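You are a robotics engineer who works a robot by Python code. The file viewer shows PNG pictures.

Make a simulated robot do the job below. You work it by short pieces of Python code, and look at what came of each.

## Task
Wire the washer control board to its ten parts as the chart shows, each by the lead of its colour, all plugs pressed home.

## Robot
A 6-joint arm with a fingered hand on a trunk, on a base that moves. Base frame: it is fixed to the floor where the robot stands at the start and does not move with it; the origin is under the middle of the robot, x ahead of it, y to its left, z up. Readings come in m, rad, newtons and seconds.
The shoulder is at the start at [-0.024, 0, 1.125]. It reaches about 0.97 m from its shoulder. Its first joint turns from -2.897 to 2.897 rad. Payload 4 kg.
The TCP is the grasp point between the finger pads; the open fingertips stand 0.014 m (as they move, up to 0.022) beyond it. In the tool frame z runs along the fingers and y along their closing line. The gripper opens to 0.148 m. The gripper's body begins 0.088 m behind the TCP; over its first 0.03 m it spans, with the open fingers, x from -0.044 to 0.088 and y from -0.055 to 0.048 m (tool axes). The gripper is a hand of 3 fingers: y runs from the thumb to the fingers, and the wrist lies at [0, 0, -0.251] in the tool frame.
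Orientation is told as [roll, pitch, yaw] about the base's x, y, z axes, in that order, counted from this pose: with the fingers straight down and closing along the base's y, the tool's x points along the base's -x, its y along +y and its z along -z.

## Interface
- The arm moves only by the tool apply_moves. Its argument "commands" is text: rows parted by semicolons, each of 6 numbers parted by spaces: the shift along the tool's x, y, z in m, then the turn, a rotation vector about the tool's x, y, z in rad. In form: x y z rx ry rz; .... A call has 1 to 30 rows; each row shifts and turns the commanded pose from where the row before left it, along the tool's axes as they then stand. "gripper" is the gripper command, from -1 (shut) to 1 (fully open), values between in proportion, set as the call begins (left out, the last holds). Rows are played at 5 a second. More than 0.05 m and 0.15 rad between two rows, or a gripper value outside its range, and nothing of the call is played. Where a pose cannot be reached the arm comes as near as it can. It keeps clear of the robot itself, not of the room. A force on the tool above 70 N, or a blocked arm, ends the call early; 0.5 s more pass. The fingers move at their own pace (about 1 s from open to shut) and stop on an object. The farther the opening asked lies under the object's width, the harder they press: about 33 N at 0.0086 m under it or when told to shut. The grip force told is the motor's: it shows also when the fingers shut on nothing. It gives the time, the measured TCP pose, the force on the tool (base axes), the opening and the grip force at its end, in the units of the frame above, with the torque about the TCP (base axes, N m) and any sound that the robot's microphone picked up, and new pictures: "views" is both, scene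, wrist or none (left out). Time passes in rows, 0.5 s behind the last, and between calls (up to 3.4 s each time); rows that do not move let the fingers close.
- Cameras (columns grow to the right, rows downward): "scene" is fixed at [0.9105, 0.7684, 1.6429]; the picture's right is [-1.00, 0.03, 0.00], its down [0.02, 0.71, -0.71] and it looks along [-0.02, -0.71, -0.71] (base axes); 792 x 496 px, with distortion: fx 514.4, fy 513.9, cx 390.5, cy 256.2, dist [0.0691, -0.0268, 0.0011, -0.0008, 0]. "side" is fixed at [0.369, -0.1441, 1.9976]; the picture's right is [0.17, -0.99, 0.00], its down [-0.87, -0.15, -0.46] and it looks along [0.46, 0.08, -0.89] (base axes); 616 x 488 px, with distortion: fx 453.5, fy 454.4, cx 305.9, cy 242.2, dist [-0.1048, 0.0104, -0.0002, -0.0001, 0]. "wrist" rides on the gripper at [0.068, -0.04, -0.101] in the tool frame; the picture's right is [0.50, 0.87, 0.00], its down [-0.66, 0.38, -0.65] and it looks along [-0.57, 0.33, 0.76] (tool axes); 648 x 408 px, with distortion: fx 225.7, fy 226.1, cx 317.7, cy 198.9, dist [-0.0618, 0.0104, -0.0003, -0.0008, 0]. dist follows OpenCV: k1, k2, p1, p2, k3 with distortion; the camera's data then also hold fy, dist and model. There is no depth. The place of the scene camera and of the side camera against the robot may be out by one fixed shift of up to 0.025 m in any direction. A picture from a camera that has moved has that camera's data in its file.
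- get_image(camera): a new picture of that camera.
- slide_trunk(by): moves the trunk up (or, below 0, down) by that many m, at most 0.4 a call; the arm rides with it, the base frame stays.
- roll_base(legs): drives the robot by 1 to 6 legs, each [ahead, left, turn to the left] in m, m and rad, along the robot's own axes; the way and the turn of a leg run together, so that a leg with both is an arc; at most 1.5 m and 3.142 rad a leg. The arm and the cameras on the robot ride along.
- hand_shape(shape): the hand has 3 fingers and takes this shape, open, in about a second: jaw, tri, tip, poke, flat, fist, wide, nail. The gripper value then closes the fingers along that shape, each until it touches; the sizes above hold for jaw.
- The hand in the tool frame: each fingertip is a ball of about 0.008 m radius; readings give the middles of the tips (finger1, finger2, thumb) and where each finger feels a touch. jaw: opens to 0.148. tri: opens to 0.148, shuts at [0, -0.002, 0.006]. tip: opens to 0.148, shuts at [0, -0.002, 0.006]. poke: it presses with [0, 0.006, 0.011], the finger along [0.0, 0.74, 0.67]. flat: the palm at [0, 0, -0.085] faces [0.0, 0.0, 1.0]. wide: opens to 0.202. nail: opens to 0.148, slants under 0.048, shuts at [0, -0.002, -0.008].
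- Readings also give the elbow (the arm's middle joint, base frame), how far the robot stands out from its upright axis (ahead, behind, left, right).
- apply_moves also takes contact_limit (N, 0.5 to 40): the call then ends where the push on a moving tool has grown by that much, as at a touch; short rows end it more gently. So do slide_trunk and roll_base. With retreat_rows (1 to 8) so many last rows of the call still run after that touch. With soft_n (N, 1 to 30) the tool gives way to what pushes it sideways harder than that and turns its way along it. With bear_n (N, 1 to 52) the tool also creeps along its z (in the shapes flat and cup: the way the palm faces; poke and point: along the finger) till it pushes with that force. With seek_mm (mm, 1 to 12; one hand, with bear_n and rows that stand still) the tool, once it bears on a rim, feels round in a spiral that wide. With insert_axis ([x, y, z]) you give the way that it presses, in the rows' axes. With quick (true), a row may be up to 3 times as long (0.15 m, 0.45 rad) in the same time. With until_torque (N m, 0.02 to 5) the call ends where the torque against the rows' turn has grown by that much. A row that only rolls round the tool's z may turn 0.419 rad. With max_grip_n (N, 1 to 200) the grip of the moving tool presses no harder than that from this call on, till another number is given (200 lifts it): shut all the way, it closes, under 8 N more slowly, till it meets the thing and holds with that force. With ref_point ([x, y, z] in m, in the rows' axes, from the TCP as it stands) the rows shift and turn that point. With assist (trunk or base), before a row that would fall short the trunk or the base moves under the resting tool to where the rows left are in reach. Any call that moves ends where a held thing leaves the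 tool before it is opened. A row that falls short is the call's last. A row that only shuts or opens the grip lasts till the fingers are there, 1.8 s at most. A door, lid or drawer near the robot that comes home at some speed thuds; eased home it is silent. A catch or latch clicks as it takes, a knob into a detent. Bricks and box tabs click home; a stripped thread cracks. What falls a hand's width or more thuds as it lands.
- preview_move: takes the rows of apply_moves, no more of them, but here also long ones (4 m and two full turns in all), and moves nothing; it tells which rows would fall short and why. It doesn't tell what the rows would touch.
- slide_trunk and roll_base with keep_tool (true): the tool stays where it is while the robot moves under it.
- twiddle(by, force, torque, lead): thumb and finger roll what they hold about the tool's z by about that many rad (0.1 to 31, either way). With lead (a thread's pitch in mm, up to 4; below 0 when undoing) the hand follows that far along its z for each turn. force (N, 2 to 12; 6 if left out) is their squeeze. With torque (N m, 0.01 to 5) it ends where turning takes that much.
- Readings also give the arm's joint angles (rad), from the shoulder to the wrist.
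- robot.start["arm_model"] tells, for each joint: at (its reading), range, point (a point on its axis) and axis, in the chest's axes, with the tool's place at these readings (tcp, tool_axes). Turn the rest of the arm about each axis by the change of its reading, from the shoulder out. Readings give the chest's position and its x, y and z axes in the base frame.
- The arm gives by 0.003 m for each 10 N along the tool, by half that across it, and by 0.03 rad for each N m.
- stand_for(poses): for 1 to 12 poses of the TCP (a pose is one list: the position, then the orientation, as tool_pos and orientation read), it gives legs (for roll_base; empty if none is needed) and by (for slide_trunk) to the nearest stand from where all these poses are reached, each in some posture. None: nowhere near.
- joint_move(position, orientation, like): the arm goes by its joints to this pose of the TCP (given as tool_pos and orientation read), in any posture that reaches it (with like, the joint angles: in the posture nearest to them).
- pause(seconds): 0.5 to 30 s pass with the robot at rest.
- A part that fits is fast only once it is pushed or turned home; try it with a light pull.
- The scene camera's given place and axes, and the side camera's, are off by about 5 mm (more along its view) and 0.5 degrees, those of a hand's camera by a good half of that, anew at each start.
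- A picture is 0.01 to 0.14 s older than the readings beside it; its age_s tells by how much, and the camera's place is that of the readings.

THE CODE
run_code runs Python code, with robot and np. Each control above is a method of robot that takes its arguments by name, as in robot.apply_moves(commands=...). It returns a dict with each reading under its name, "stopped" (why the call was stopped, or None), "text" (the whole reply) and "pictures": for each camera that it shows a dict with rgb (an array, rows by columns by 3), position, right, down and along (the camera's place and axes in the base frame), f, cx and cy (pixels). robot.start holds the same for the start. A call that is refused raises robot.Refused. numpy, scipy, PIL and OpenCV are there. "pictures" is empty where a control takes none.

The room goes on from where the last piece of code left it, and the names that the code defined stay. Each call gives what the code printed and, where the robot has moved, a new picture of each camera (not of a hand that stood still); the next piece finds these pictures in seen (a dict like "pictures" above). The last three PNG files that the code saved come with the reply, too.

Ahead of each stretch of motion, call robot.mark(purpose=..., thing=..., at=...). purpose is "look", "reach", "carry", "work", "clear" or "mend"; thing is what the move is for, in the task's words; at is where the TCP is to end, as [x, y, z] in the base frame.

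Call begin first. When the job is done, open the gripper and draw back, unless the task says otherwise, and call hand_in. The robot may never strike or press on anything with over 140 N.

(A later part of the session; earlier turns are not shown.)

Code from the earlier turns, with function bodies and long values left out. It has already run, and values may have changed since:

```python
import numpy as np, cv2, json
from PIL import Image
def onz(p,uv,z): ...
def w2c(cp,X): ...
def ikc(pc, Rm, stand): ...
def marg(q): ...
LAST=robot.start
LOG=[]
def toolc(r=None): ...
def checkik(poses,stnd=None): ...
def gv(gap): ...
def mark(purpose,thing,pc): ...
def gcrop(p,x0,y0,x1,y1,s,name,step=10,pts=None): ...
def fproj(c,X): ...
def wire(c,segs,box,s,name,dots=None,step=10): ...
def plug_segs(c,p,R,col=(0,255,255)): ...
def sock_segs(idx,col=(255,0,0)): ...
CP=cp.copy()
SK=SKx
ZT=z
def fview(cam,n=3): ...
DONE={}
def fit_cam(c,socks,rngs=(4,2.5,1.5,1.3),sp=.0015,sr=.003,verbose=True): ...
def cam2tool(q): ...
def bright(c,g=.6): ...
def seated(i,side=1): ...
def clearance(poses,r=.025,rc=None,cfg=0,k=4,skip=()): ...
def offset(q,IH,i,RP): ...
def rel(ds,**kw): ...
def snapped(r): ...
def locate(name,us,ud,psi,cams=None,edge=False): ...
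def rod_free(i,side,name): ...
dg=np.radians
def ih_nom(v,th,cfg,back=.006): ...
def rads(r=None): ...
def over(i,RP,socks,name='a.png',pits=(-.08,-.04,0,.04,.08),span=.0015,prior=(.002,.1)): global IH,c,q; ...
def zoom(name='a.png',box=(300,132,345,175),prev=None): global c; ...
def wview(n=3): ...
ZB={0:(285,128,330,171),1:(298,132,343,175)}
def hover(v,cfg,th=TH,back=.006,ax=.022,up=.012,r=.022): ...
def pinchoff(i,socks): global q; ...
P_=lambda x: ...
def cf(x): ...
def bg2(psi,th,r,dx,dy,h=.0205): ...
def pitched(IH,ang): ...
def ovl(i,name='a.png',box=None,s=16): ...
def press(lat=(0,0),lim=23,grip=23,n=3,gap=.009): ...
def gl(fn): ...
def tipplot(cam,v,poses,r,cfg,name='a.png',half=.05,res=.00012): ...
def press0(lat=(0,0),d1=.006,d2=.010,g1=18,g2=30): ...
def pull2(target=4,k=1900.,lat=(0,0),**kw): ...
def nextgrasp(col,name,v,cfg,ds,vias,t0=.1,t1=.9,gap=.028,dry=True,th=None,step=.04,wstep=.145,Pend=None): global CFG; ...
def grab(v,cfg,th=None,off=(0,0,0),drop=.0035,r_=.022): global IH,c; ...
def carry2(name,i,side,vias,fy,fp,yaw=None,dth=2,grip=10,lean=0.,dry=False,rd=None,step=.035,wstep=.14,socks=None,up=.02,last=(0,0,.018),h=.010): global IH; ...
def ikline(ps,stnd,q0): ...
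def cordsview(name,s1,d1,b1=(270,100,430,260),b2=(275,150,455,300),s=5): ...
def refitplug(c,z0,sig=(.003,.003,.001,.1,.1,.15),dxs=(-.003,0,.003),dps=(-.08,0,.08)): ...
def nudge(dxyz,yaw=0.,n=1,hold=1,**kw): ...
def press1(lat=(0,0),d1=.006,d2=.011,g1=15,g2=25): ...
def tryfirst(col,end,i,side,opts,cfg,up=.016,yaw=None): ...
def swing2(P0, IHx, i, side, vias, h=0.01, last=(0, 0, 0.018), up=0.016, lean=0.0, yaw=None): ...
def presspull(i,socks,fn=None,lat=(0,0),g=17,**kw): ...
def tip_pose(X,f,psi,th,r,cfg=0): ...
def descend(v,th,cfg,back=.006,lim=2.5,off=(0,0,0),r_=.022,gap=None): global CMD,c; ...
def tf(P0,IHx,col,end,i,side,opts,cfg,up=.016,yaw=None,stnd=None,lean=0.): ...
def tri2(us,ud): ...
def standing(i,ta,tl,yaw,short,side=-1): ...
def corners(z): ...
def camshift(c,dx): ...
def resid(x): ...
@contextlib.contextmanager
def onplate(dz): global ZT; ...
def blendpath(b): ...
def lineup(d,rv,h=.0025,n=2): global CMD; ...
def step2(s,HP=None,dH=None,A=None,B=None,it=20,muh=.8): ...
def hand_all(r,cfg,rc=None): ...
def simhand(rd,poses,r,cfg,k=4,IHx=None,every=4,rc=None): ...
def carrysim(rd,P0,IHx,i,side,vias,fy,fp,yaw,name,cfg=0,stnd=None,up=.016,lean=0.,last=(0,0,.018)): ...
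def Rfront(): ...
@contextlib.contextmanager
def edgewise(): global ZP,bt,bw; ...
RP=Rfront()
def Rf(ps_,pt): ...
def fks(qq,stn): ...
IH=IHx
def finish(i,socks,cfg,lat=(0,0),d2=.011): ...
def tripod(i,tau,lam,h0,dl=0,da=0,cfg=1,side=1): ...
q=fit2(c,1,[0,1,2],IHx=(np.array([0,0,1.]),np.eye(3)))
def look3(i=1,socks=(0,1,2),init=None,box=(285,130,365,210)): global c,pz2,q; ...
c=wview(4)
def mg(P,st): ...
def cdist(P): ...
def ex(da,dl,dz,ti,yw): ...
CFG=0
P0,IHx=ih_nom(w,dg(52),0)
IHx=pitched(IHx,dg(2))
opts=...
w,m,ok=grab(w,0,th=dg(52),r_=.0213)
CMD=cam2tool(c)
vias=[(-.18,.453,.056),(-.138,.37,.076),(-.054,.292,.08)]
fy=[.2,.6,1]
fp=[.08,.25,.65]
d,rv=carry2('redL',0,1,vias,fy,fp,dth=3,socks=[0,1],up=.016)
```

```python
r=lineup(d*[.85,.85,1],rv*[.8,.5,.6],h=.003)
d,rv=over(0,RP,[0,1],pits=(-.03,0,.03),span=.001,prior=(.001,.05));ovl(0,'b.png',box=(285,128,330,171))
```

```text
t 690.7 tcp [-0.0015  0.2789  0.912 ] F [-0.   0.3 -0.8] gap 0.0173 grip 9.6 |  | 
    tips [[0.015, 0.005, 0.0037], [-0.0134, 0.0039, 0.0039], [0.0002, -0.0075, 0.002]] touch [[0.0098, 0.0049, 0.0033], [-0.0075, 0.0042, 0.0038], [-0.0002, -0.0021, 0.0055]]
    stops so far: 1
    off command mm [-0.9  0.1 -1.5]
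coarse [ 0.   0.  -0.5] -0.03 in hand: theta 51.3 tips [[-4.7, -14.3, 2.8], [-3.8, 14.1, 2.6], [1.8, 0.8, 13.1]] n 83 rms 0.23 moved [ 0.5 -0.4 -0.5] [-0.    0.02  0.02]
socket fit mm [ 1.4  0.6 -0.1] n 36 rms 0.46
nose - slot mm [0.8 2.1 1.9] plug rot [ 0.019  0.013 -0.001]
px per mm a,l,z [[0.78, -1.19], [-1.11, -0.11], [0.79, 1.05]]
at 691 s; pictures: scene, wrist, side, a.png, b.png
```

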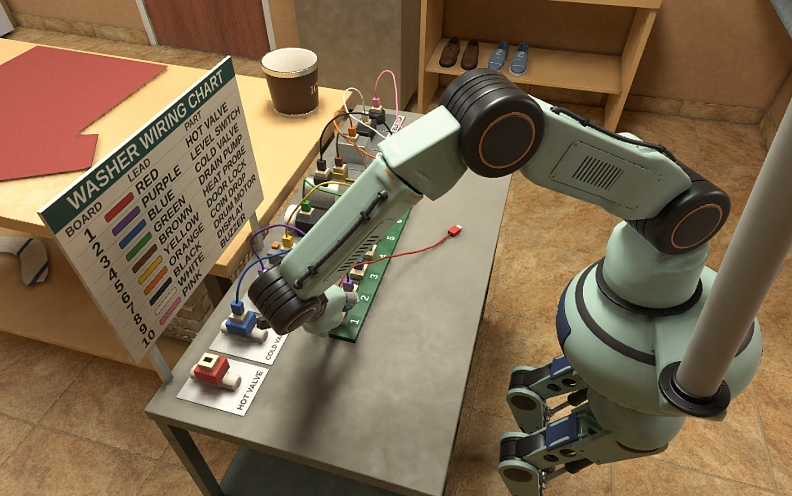

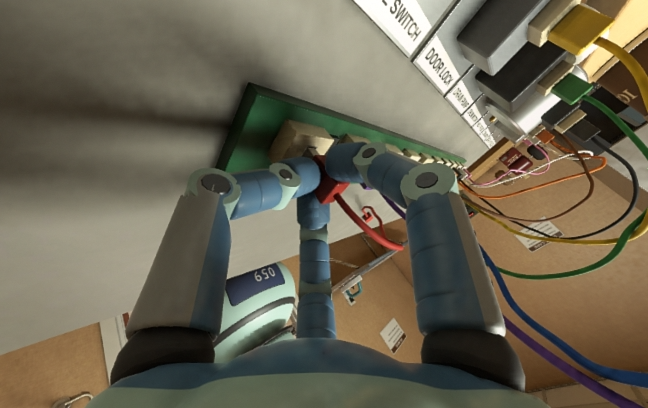

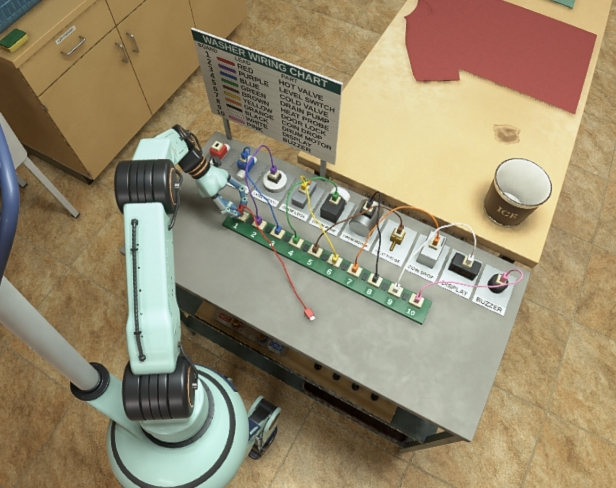

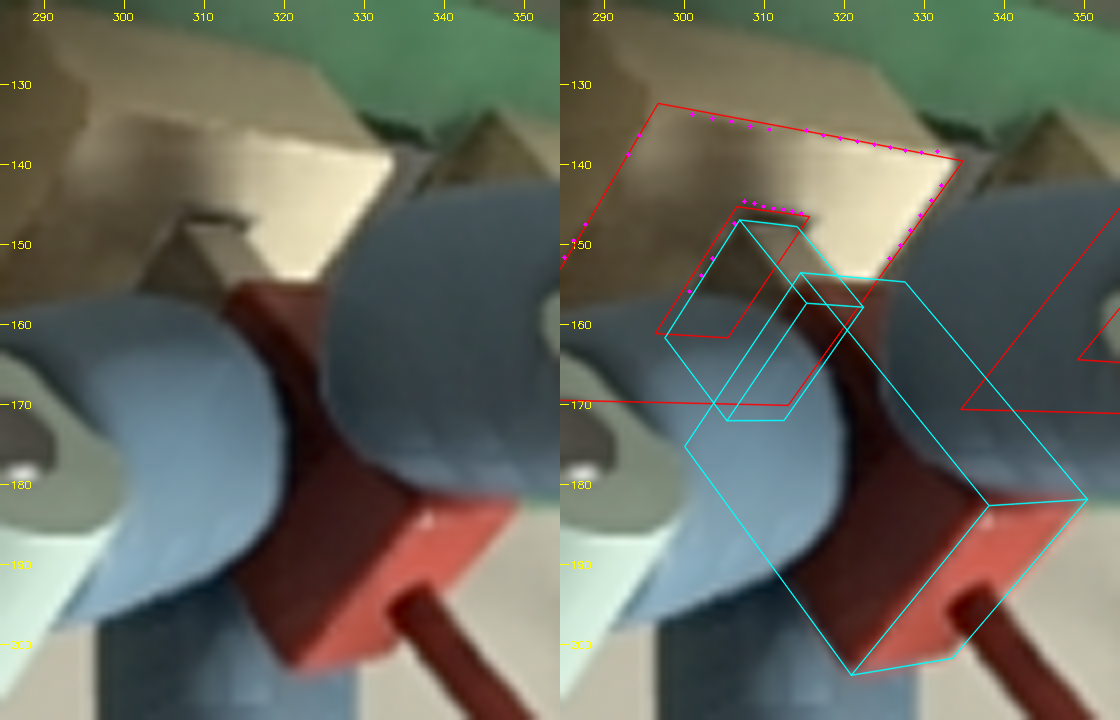

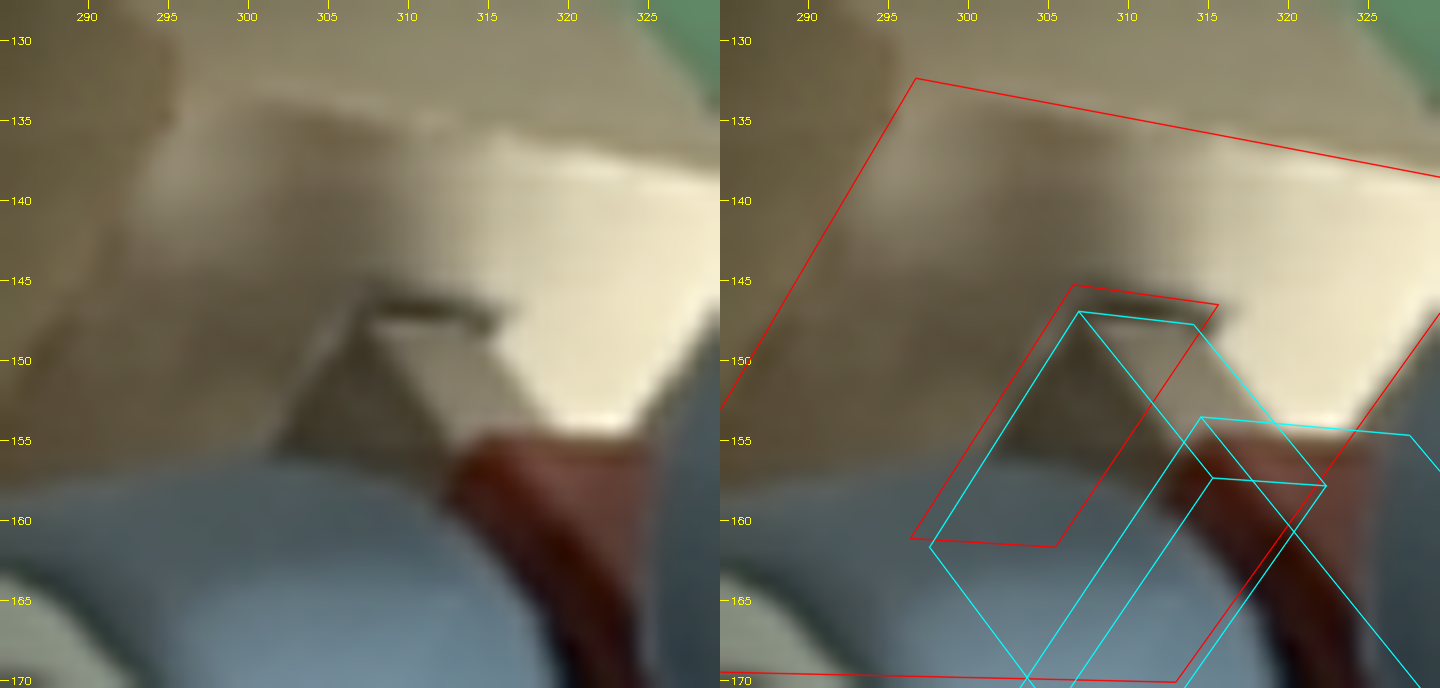

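```python
mark('work','red lead, plug into board socket 1',CMD[0]+[0,-.002,-.012])
r=rel([[-.0003,-.0019,0],[0,0,-.001]]+[[0,0,-.0016]]*5,contact_limit=3.5);print(rads())
zoom(box=ZB[CFG]);pinchoff(0,[0,1]);offset(q,IH,0,RP)
```

```text
t 692.3 tcp [0.0001 0.2784 0.9082] F [-0.2  0.6  1.1] gap 0.0168 grip 10.0 | stopped in row 5: the force on the tool changed by as much as was aske | 
    tips [[0.0149, 0.0063, 0.0035], [-0.0134, 0.0039, 0.0039], [0.0002, -0.0075, 0.002]] touch [[0.0101, 0.0048, 0.0039], [-0.0081, 0.0042, 0.0039], [-0.0004, -0.0028, 0.0066]]
    stops so far: 1
    off command mm [0. 0. 0.]
r [16.2 14.   7.5] touch [1, 1, 1]
socket fit mm [0.4 1.  0.2] n 20 rms 0.48
pinch - slot mm [ 1.   2.8 24.4] hand tilt 37.6
nose - slot mm [ 0.6  1.  -1.4] plug rot [0.02  0.012 0.001]
at 692 s; pictures: scene, wrist, side, a.png
```

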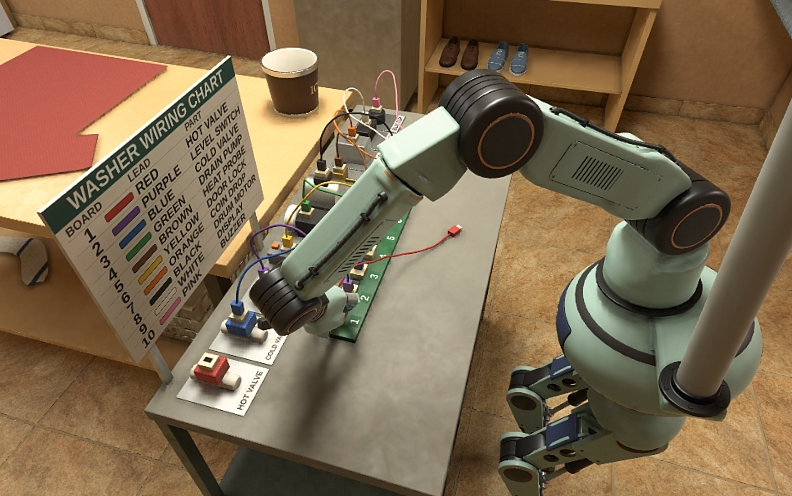

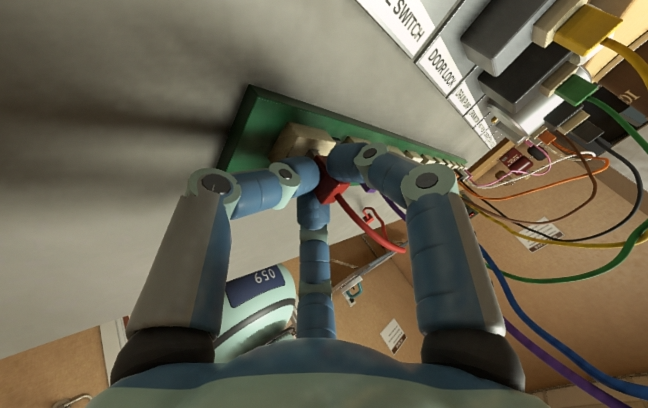

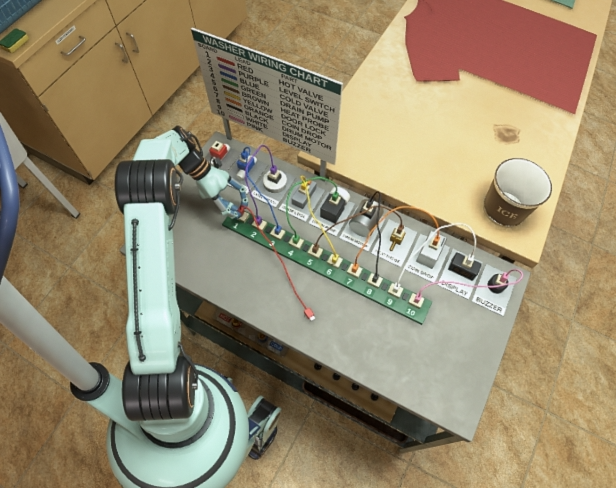

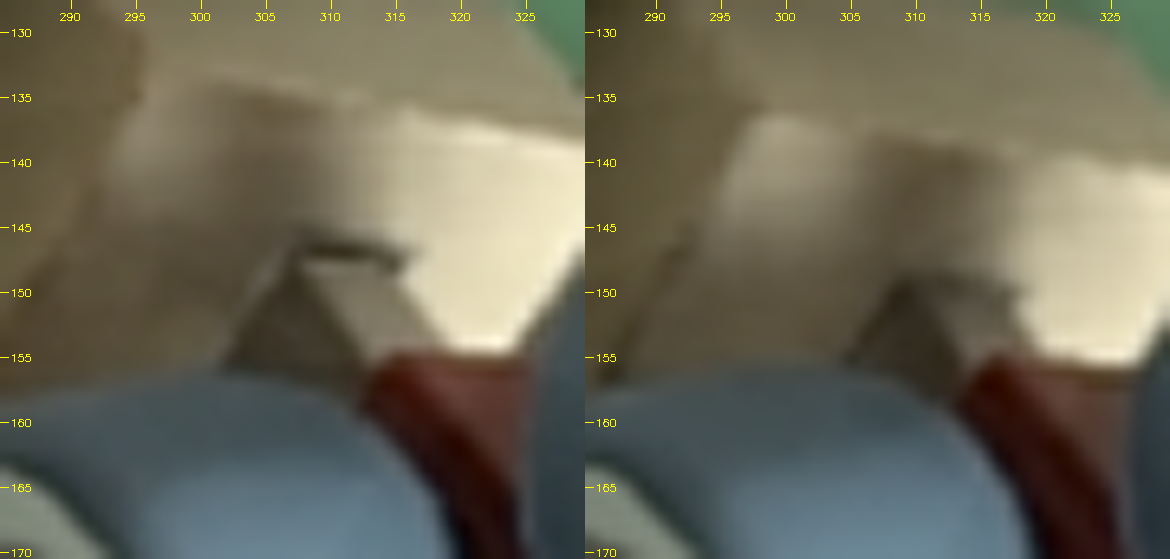

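```python
r=rel([[-.0005,-.0005,-.0025],[0,0,-.0025]],gripper=gv(.007),max_grip_n=17);print('snap',snapped(r),rads())
zoom(box=ZB[CFG]);pinchoff(0,[0,1]);offset(q,IH,0,RP)
```

```text
t 693.0 tcp [-0.0016  0.2783  0.9059] F [-0.2  0.8  6.1] gap 0.0182 grip 17.3 |  | 
    tips [[0.0147, 0.0045, 0.004], [-0.0134, 0.0039, 0.0039], [-0.0001, -0.0065, -0.0001]] touch [[0.0098, 0.0033, 0.0035], [-0.0078, 0.0042, 0.0036], [-0.0009, -0.0021, 0.0065]]
    stops so far: 1
    off command mm [-1.3  0.4  2.7]
snap False r [15.4 14.   6.5] touch [1, 1, 1]
socket fit mm [0.9 0.2 0.1] n 28 rms 0.48
pinch - slot mm [-0.2  2.5 21. ] hand tilt 37.7
nose - slot mm [-0.4  0.2 -4. ] plug rot [0.018 0.012 0.001]
at 693 s; pictures: scene, wrist, side, a.png
```

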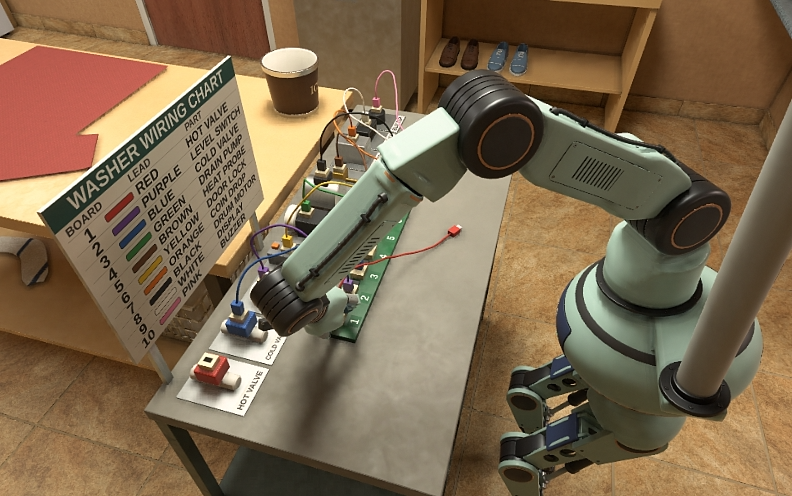

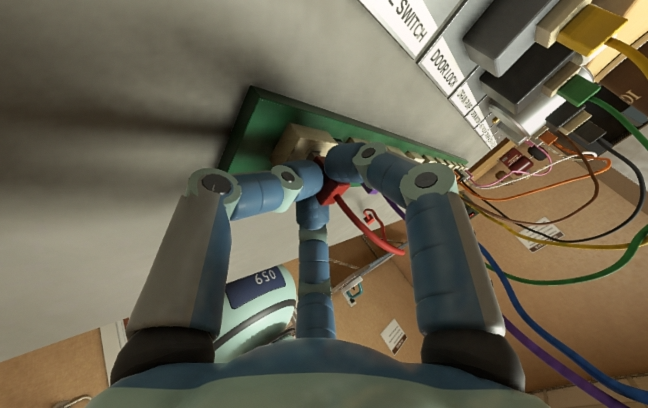

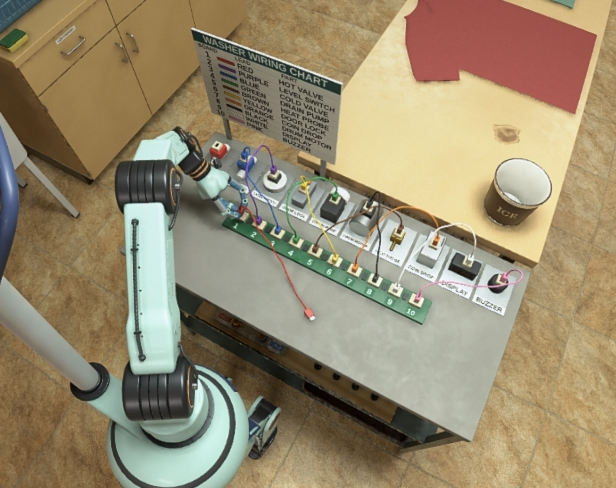

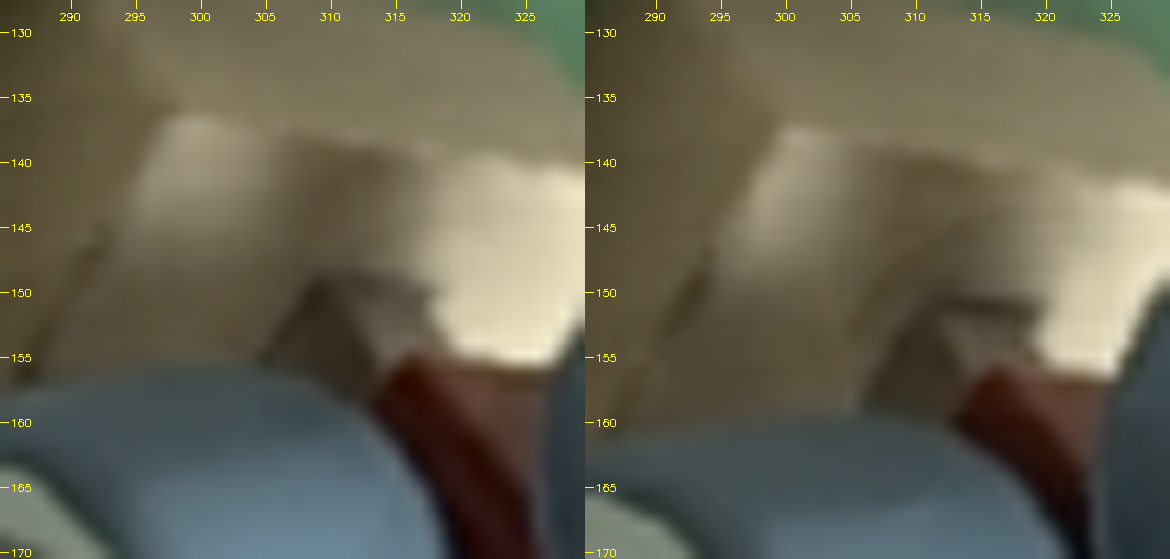

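```python
ok=finish(0,[0,1],0,lat=(.0003,0),d2=.0105);print(ok)
```

```text
t 693.9 tcp [-0.0002  0.2788  0.8988] F [-1.2  3.  11.7] gap 0.0181 grip 30.1 |  | snap
    tips [[0.0137, 0.0035, 0.003], [-0.0134, 0.0039, 0.0039], [0.0002, -0.0032, -0.0007]] touch [[0.0083, 0.0038, 0.0046], [-0.0089, 0.0039, 0.0052], [-0.0008, -0.0005, 0.0058]]
    heard: snap
    stops so far: 1
    off command mm [-0.2  0.9  6.1]
snap True r [14.1 14.   3.2] touch [1, 1, 1]
t 695.3 tcp [-0.0014  0.2782  0.9017] F [0.6 4.  0.4] gap 0.0173 grip 17.2 |  | 
    tips [[0.0137, 0.0052, 0.0042], [-0.013, 0.0032, 0.0042], [-0.0002, -0.0051, 0.0]] touch [[0.0084, 0.0031, 0.0041], [-0.009, 0.003, 0.0044], [-0.0021, -0.0024, 0.0062]]
    stops so far: 1
    off command mm [-1.3  0.3  1.9]
r [14.7 13.4  5.1] touch [1, 1, 1]
t 696.2 tcp [-0.0012  0.2777  0.9022] F [-1.   3.5 -3.1] gap 0.0177 grip 17.0 |  | 
    tips [[0.0137, 0.0052, 0.0042], [-0.013, 0.0032, 0.0042], [-0.0003, -0.0059, 0.0013]] touch [[0.0094, 0.0039, 0.0037], [-0.009, 0.0026, 0.0033], [-0.0017, -0.0024, 0.0068]]
    stops so far: 1
    off command mm [-1.2 -0.2  0.3]
socket fit mm [ 0.8  0.2 -0.8] n 14 rms 0.41
pinch - slot mm [ 0.4  2.5 15.5] hand tilt 37.4
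True
at 696 s; pictures: scene, wrist, side, a.png
```

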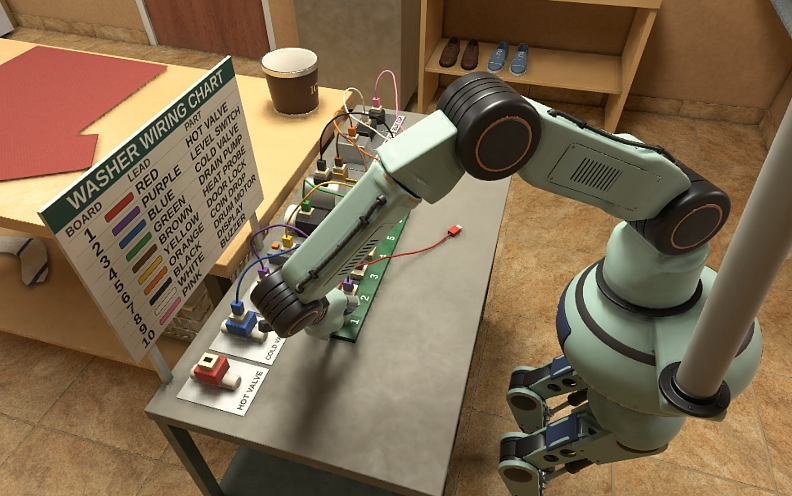

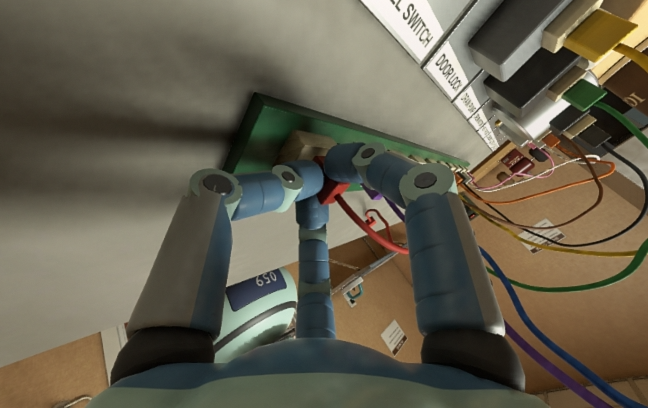

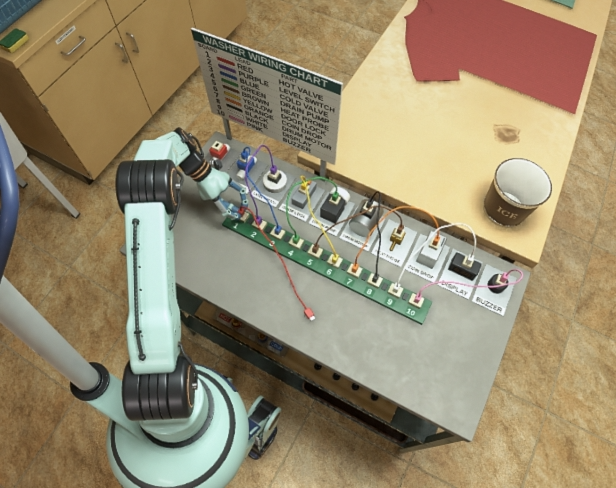

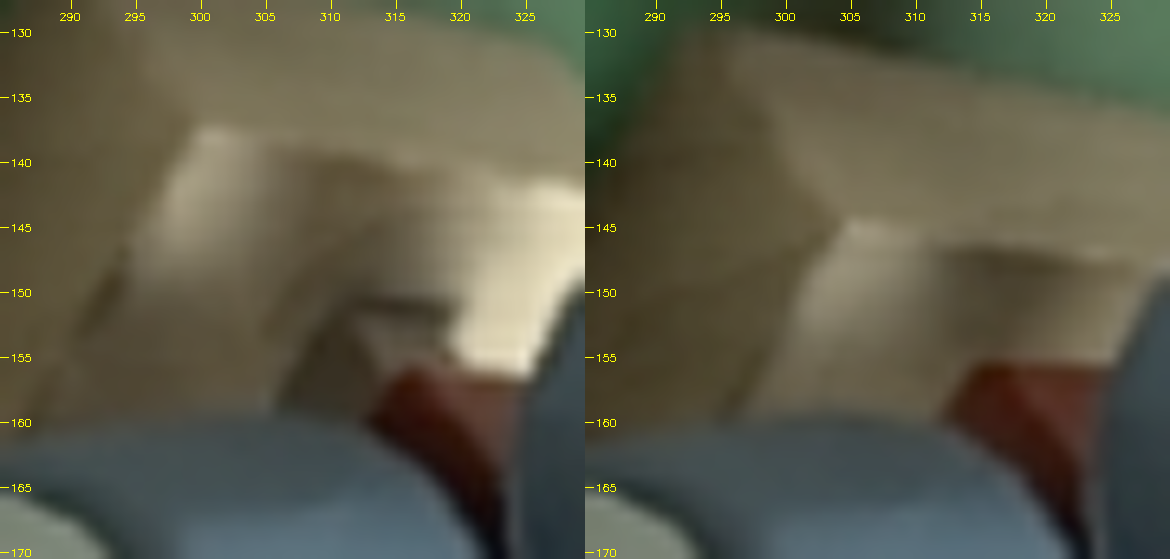

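```python
DONE[0]='red';sc=fview('scene');dc=fview('side')
vR=locate('redR',(454.5,230),(308.5,313),dg(-120));print(vR,np.degrees(vR[2]))
rdr=rod_free(0,1,'redR');cordsview('b.png',sc,dc,b1=(300,190,480,340),b2=(200,170,360,330),s=4)
for th in(48,51,54):
  for sk in(0,5,10):
    P,IHx=ih_nom(vR+[0,0,dg(sk)],dg(th),0);print(th,sk,checkik([P]),clearance([P,hover(vR+[0,0,dg(sk)],0,th=dg(th))],r=.0215,cfg=0,k=3,skip=('redR','cord red','table')))
```

```text
top at [-0.1614 -0.0371  0.0091]
pose [-0.1596 -0.0372  0.0056] nose dir [-0.4948 -0.8689  0.0153] psi -2.088 width dir [ 0.869  -0.4947  0.0075] rms 0.70
[-0.1596 -0.0372 -2.0884] -119.65713427387446
tw0 -0.43
48 0 margin 0.54 reach 0.446 jump 2.78 [((3.9, 0, 47), 'cord green'), ((40.3, 0, 20), 'board'), ((43.6, 0, 47), 'cord blue')]
48 5 margin 0.49 reach 0.432 jump 2.77 [((19.0, 0, 47), 'cord green'), ((42.5, 0, 20), 'board'), ((52.3, 0, 47), 'cord blue')]
48 10 margin 0.44 reach 0.417 jump 2.75 [((34.6, 0, 47), 'cord green'), ((45.1, 0, 20), 'board'), ((63.5, 0, 47), 'cord blue')]
51 0 margin 0.56 reach 0.453 jump 2.76 [((-0.6, 0, 47), 'cord green'), ((32.3, 0, 47), 'cord blue'), ((39.2, 0, 20), 'board')]
51 5 margin 0.51 reach 0.438 jump 2.75 [((16.0, 0, 47), 'cord green'), ((41.4, 0, 20), 'board'), ((42.4, 0, 47), 'cord blue')]
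51 10 margin 0.46 reach 0.423 jump 2.73 [((32.8, 0, 47), 'cord green'), ((44.2, 0, 20), 'board'), ((55.1, 0, 47), 'cord blue')]
54 0 margin 0.59 reach 0.459 jump 2.75 [((-2.6, 0, 47), 'cord green'), ((21.0, 1, 47), 'cord blue'), ((38.2, 0, 20), 'board')]
54 5 margin 0.53 reach 0.445 jump 2.73 [((15.1, 0, 47), 'cord green'), ((33.1, 1, 47), 'cord blue'), ((40.5, 0, 20), 'board')]
54 10 margin 0.48 reach 0.429 jump 2.70 [((32.7, 0, 47), 'cord green'), ((43.4, 0, 20), 'board'), ((47.8, 0, 47), 'cord blue')]
at 696 s; pictures: a.png, b.png
```

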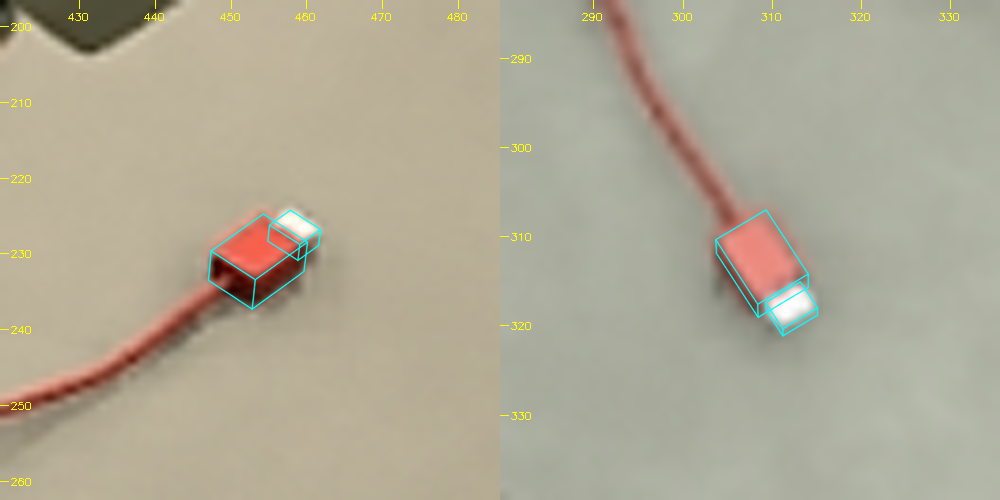

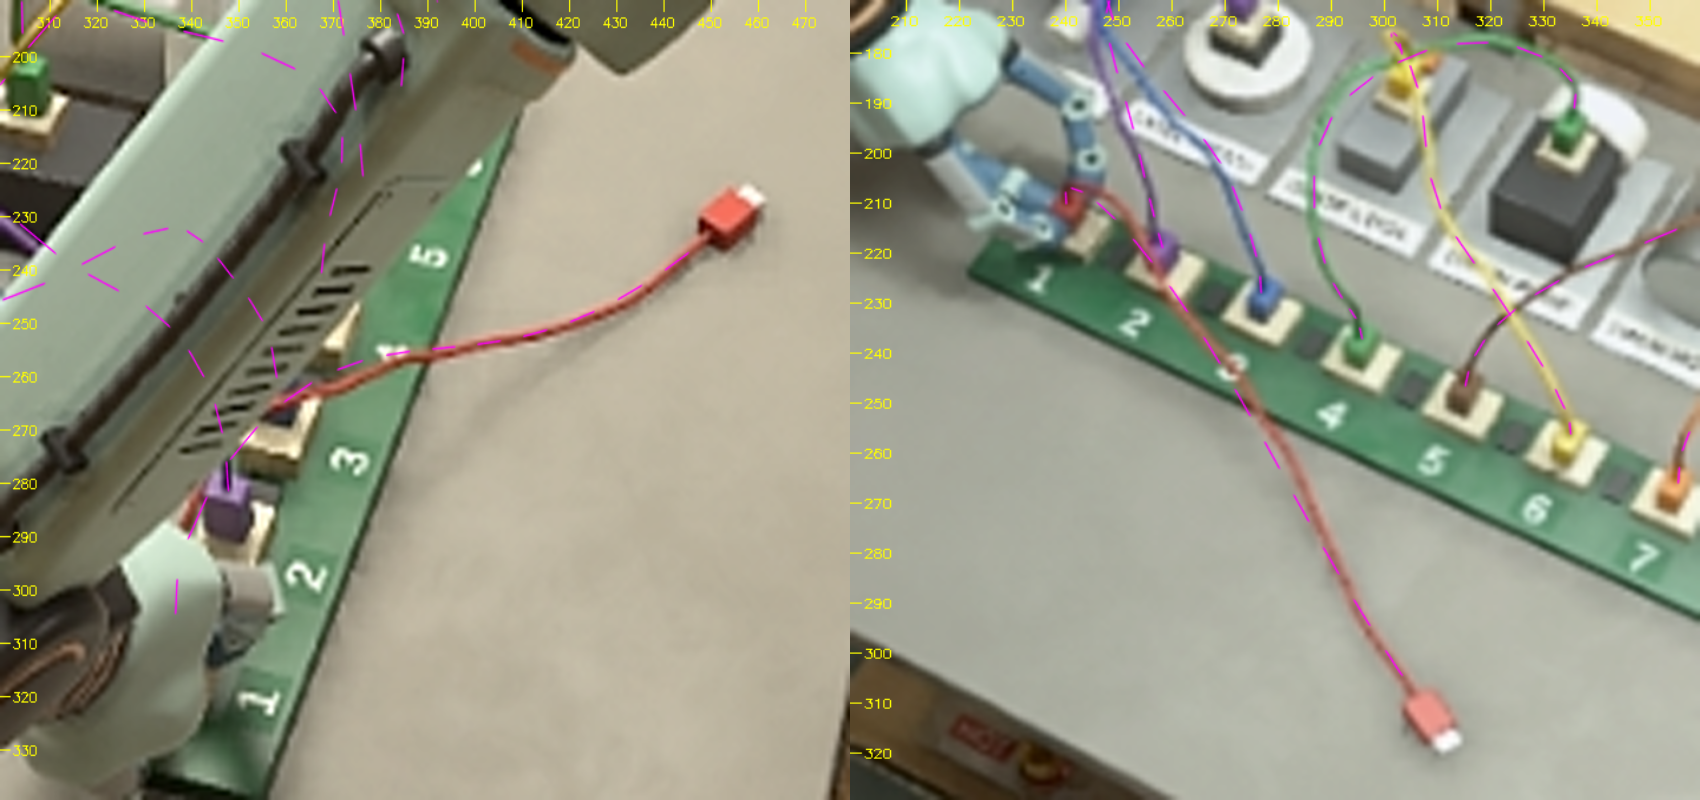

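```python
vs=vR+[0,0,dg(4)];P0,IHx=ih_nom(vs,dg(52),0);IHx=pitched(IHx,dg(1))
print('hand-right')
ra,psa=carrysim(rdr,P0,IHx,10,-1,[(-.16,.02,.09),(-.15,.18,.17),(-.08,.34,.22),(.05,.44,.23),(.14,.455,.18)],[.1,.4,.8,1,1],[.15,.5,.85,1,1],None,'redR',lean=.02)
print('hand-left CW')
st=np.array([-.4766,.38,0])
rb,psb=carrysim(rdr,P0,IHx,10,1,[(-.16,.02,.09),(-.17,.18,.17),(-.11,.36,.22),(.03,.46,.23),(.14,.46,.18)],[.05,.3,.65,.95,1],[.15,.5,.85,1,1],-np.pi,'redR',stnd=st,lean=.02)
print([mg(P0,s) for s in (.1,.2,.3,.36,.42)])
```

```text
hand-right
[(-0.16, 0.02, 0.09), (-0.15, 0.18, 0.17), (-0.08, 0.34, 0.22), (0.05, 0.44, 0.23), (0.14, 0.455, 0.18)] 24 margin 0.39 reach 0.680 jump 2.77 [((11.8, 22, 39), 'cord blue'), ((13.1, 22, 47), 'chart'), ((17.1, 22, 32), 'plug11')]
 force [0.0, 0.0, 0.0, 0.0, 0.0, 0.0, 0.0, 0.0, 0.0, 0.29, 1.06, 1.51, 1.26, 0.98] max 1.53 
 dist [16, 15, 14, 28, 34, 37, 36, 32, 24, 2, 1, 0, 1, 1]
  p [0.153 0.45  0.077] nose [-0.01 -0.01 -1.  ] face [-0.01 -1.    0.01] twist -4.28 [[0.019, 0.292, 0.083], [0.069, 0.331, 0.081], [0.124, 0.359, 0.067], [0.181, 0.387, 0.07], [0.205, 0.429, 0.105], [0.157, 0.451, 0.104]]
  cord in the tool frame: angle from +y [-29.0, -65.0, -99.0, -133.0, -166.0, 168.0, 150.0, 139.0, 132.0] z [-0.017, -0.022, -0.02, -0.019, -0.022, -0.029, -0.041, -0.056, -0.072]
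hand-left CW
[(-0.16, 0.02, 0.09), (-0.17, 0.18, 0.17), (-0.11, 0.36, 0.22), (0.03, 0.46, 0.23), (0.14, 0.46, 0.18)] 30 margin 0.25 reach 0.694 jump 3.05 [((18.3, 28, 24), 'sock10'), ((19.6, 28, 8), 'chart'), ((23.6, 28, 8), 'postL')]
 force [0.0, 0.0, 0.0, 0.0, 0.0, 0.0, 0.0, 0.0, 0.0, 0.0, 0.0, 0.0, 0.0, 0.0, 0.0, 0.0, 0.0] max 0.00 
 dist [16, 18, 21, 25, 32, 34, 35, 34, 33, 32, 32, 32, 34, 36, 37, 37, 36]
  p [0.153 0.45  0.077] nose [ 0.02  0.   -1.  ] face [0.01 1.   0.  ] twist -4.41 [[0.009, 0.274, 0.095], [0.043, 0.29, 0.146], [0.085, 0.323, 0.18], [0.123, 0.372, 0.189], [0.146, 0.424, 0.162], [0.152, 0.449, 0.105]]
  cord in the tool frame: angle from +y [-1.0, -3.0, -5.0, -9.0, -13.0, -18.0, -24.0, -29.0, -34.0] z [-0.02, -0.035, -0.041, -0.036, -0.023, -0.005, 0.017, 0.04, 0.064]
[' 0.53', ' 0.53', ' 0.61', ' 0.70', ' 0.81']
at 696 s; pictures: none, as the robot has not moved
```

```python
ST=np.array([np.r_[w2c(CP,[r_['robot x, y, heading'][0],r_['robot x, y, heading'][1],0])[:2]] for r_ in LOG if 'robot x, y, heading' in r_]);print(np.unique(np.round(ST,2),axis=0).tolist())
def qtrace(ps,st,P0):
    s,d=ikc(*P0,st);out=[]
    for q0 in s:
        q=q0;m=marg(q);J=0;tr=[q]
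        for p,R in ps:
            ss,d=ikc(p,R,st)
            if not ss: m=-9;break
            qn=min(ss,key=lambda v:np.abs(v-q).sum());J=max(J,np.abs(qn-q).max());q=qn;m=min(m,marg(q));tr.append(q)
        print('   start',np.round(q0,2),'end',np.round(q,2),'margin %.2f jump %.2f'%(m,J))
qtrace(psb,st,P0)
for cfg in(0,1):
  P0,IHx=ih_nom(vs,dg(52),cfg);IHx=pitched(IHx,dg(1)) if cfg==0 else IHx
  for yaw in(np.pi,):
    print('cfg',cfg,'yaw',yaw)
    rb2,ps2=carrysim(rdr,P0,IHx,10,1,[(-.16,.02,.09),(-.17,.18,.17),(-.11,.36,.22),(.03,.46,.23),(.14,.46,.18)],[.05,.3,.65,.95,1],[.15,.5,.85,1,1],yaw,'redR',stnd=st,lean=.02,cfg=cfg);qtrace(ps2,st,P0)
print(LAST['joint angles'],ikc(*toolc(),st)[0])
```

```text
[[-0.6, 0.08], [-0.49, -0.08], [-0.48, -0.15], [-0.48, -0.03], [-0.48, 0.1], [-0.47, -0.35], [-0.47, -0.3], [-0.47, -0.27], [-0.47, 0.09], [-0.47, 0.28]]
   start [ 0.49  0.77  0.    1.83 -1.25  0.91 -0.54] end [-0.35  1.01  0.    0.79 -0.66  1.48  2.08] margin 0.25 jump 0.41
   start [ 0.49  0.77  0.    1.83  1.89 -0.91  2.6 ] end [-0.35  1.01  0.    0.79 -0.66  1.48  2.08] margin -0.27 jump 6.23
cfg 0 yaw 3.141592653589793
[(-0.16, 0.02, 0.09), (-0.17, 0.18, 0.17), (-0.11, 0.36, 0.22), (0.03, 0.46, 0.23), (0.14, 0.46, 0.18)] 35 margin -0.12 reach 0.694 jump 6.22 [((18.3, 33, 24), 'sock10'), ((19.6, 33, 8), 'chart'), ((23.6, 33, 8), 'postL')]
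 force [0.0, 0.0, 0.0, 0.0, 0.0, 0.0, 0.0, 0.0, 0.0, 0.0, 0.0, 0.0, 0.0, 0.0, 0.0, 0.0, 0.0, 0.0, 0.0] max 0.00 
 dist [16, 14, 24, 34, 35, 32, 29, 26, 22, 21, 41, 40, 37, 34, 31, 28, 26, 29, 30]
  p [0.153 0.45  0.077] nose [ 0.02  0.   -1.  ] face [-0.  1.  0.] twist 1.71 [[0.003, 0.276, 0.096], [0.019, 0.302, 0.151], [0.05, 0.344, 0.186], [0.092, 0.392, 0.191], [0.131, 0.431, 0.161], [0.152, 0.449, 0.104]]
  cord in the tool frame: angle from +y [-5.0, -12.0, -19.0, -24.0, -28.0, -31.0, -34.0, -36.0, -39.0] z [-0.02, -0.038, -0.047, -0.047, -0.039, -0.023, -0.001, 0.026, 0.055]
   start [ 0.49  0.77  0.    1.83 -1.25  0.91 -0.54] end [-0.35  1.01  0.    0.79 -0.66  1.48  2.08] margin -0.12 jump 6.22
   start [ 0.49  0.77  0.    1.83  1.89 -0.91  2.6 ] end [-0.35  1.01  0.    0.79  2.49 -1.48 -1.06] margin -0.28 jump 6.25
cfg 1 yaw 3.141592653589793
[(-0.16, 0.02, 0.09), (-0.17, 0.18, 0.17), (-0.11, 0.36, 0.22), (0.03, 0.46, 0.23), (0.14, 0.46, 0.18)] 35 margin -0.09 reach 0.695 jump 6.09 [((18.1, 33, 0), 'sock10'), ((19.6, 33, 20), 'chart'), ((23.6, 33, 20), 'postL')]
 force [0.0, 0.0, 0.0, 0.0, 0.0, 0.0, 0.0, 0.0, 0.0, 0.0, 0.0, 0.0, 0.0, 0.0, 0.0, 0.0, 0.0, 0.0, 0.0] max 0.00 
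 dist [17, 15, 25, 34, 35, 32, 29, 26, 23, 22, 41, 40, 37, 34, 31, 28, 27, 29, 31]
  p [0.153 0.45  0.077] nose [ 0.02  0.   -1.  ] face [-0.  1.  0.] twist 1.71 [[0.003, 0.276, 0.096], [0.019, 0.302, 0.151], [0.05, 0.344, 0.186], [0.092, 0.392, 0.191], [0.131, 0.431, 0.161], [0.152, 0.449, 0.104]]
  cord in the tool frame: angle from +y [-125.0, -132.0, -138.0, -143.0, -147.0, -151.0, -154.0, -156.0, -159.0] z [-0.02, -0.037, -0.046, -0.045, -0.037, -0.02, 0.002, 0.029, 0.058]
   start [ 0.49  0.77  0.    1.83 -1.25  0.91 -2.64] end [-0.36  1.02  0.    0.78 -0.67  1.49 -0.01] margin -0.09 jump 6.09
   start [ 0.49  0.77  0.    1.83  1.89 -0.91  0.5 ] end [-0.36  1.02  0.    0.78  2.47 -1.49  3.13] margin -0.28 jump 6.25
[-0.579, 0.827, 0.0, 1.407, -0.642, 1.267, 2.475] [array([-0.1017,  0.6191,  0.    ,  1.825 , -0.9274,  0.8766,  2.361 ]), array([-0.1017,  0.6191,  0.    ,  1.825 ,  2.2142, -0.8766, -0.7806])]
at 696 s; pictures: none, as the robot has not moved
```

```python
for u in((76,216),(0,165),(92,178),(5,300),(130,440),(275,420),(250,455)): print(u,np.round(onz(dc,u,0.0),2))
for u in((500,470),(545,495),(505,400),(790,495),(650,495)): print('scene',u,np.round(onz(sc,u,0.0),2))
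ims=[]
for k in(sc,dc):
    segs=[]
    for l0,col in((.1,(0,255,0)),(.37,(255,0,255))):
        Pz=[np.array([-.4766+x,l0+y,.02]) for x,y in((.33,.26),(.33,-.26),(-.28,-.26),(-.28,.36),(.33,.36))]
        segs+=[(Pz[i],Pz[(i+1)%5],col) for i in range(5)]
    ims.append(cv2.resize(wire(dict(k,rgb=bright(k,.9)),segs,(0,0,k['rgb'].shape[1],k['rgb'].shape[0]),1,None,step=100),None,fx=600/k['rgb'].shape[0],fy=600/k['rgb'].shape[0])[:600])
Image.fromarray(np.hstack(ims)).save('a.png')
for s in(.33,.35,.37): print(s,checkik(psb[-6:],np.array([-.4766,s,0]))[:24])
```

```text
(76, 216) [-0.03  1.42  0.  ]
(0, 165) [0.01 2.08 0.  ]
(92, 178) [0.2  1.51 0.  ]
(5, 300) [-0.57  1.42  0.  ]
(130, 440) [-0.75  0.48  0.  ]
(275, 420) [-0.38 -0.    0.  ]
(250, 455) [-0.55  0.02  0.  ]
scene (500, 470) [-0.4   0.07  0.  ]
scene (545, 495) [-0.54  0.1   0.  ]
scene (505, 400) [-0.38 -0.18  0.  ]
scene (790, 495) [-1.24 -0.12  0.  ]
scene (650, 495) [-0.84  0.01  0.  ]
0.33 margin 0.36 reach 0.713 
0.35 margin 0.41 reach 0.705 
0.37 margin 0.46 reach 0.697
at 696 s; pictures: a.png
```

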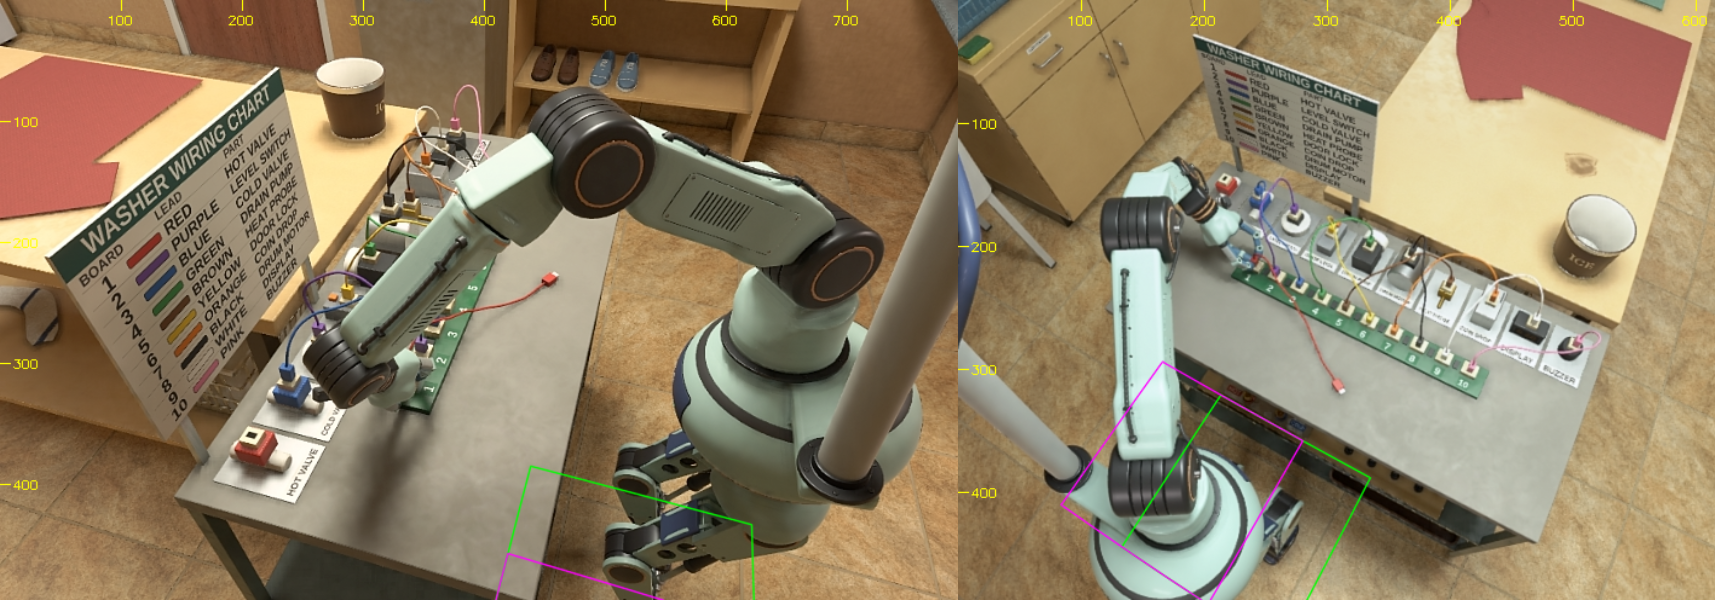

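```python
ds=[[0,0,.002],[0,.003,.008],[0,.008,.014],[-.002,.010,.018],[-.003,.008,.012]]
mark('clear','red plug',CMD[0]+np.sum(ds,0));r=rel(ds+[[0,0,0]],gripper=gv(.027))
c=wview(8);q=fit_cam(c,[0,1,2,3],sp=.002,sr=.005)
u=fproj(q,np.array([SK[0],SK[1],SK[2],SK[3]]));print(u)
x0,y0=int(u[0,0])-28,int(u[0,1])-22;box=(x0,y0,x0+120,y0+70)
segs=sock_segs([0,1,2,3])
for i in(0,1,2,3): segs+=plug_segs(q,*seated(i))
Image.fromarray(np.vstack([gcrop(dict(q,rgb=bright(q,.7)),*box,11,None,10),wire(dict(q,rgb=bright(q,.7)),segs,box,11,None,step=10)])).save('a.png')
```

```text
t 697.9 tcp [-0.0055  0.3047  0.9578] F [ 0.4  0.4 -0.7] gap 0.0266 grip 0.0 |  | 
    stops so far: 1
    off command mm [-0.4 -2.2  1.9]
cam fit mm [1.1576 0.9746 0.0079] rot [ 0.0005  0.001  -0.0042] n 127 rms 0.67
[[303.4022 112.7391]
 [346.5176 125.0361]
 [375.2813 133.4576]
 [395.717  139.5468]]
at 698 s; pictures: scene, wrist, side, a.png
```

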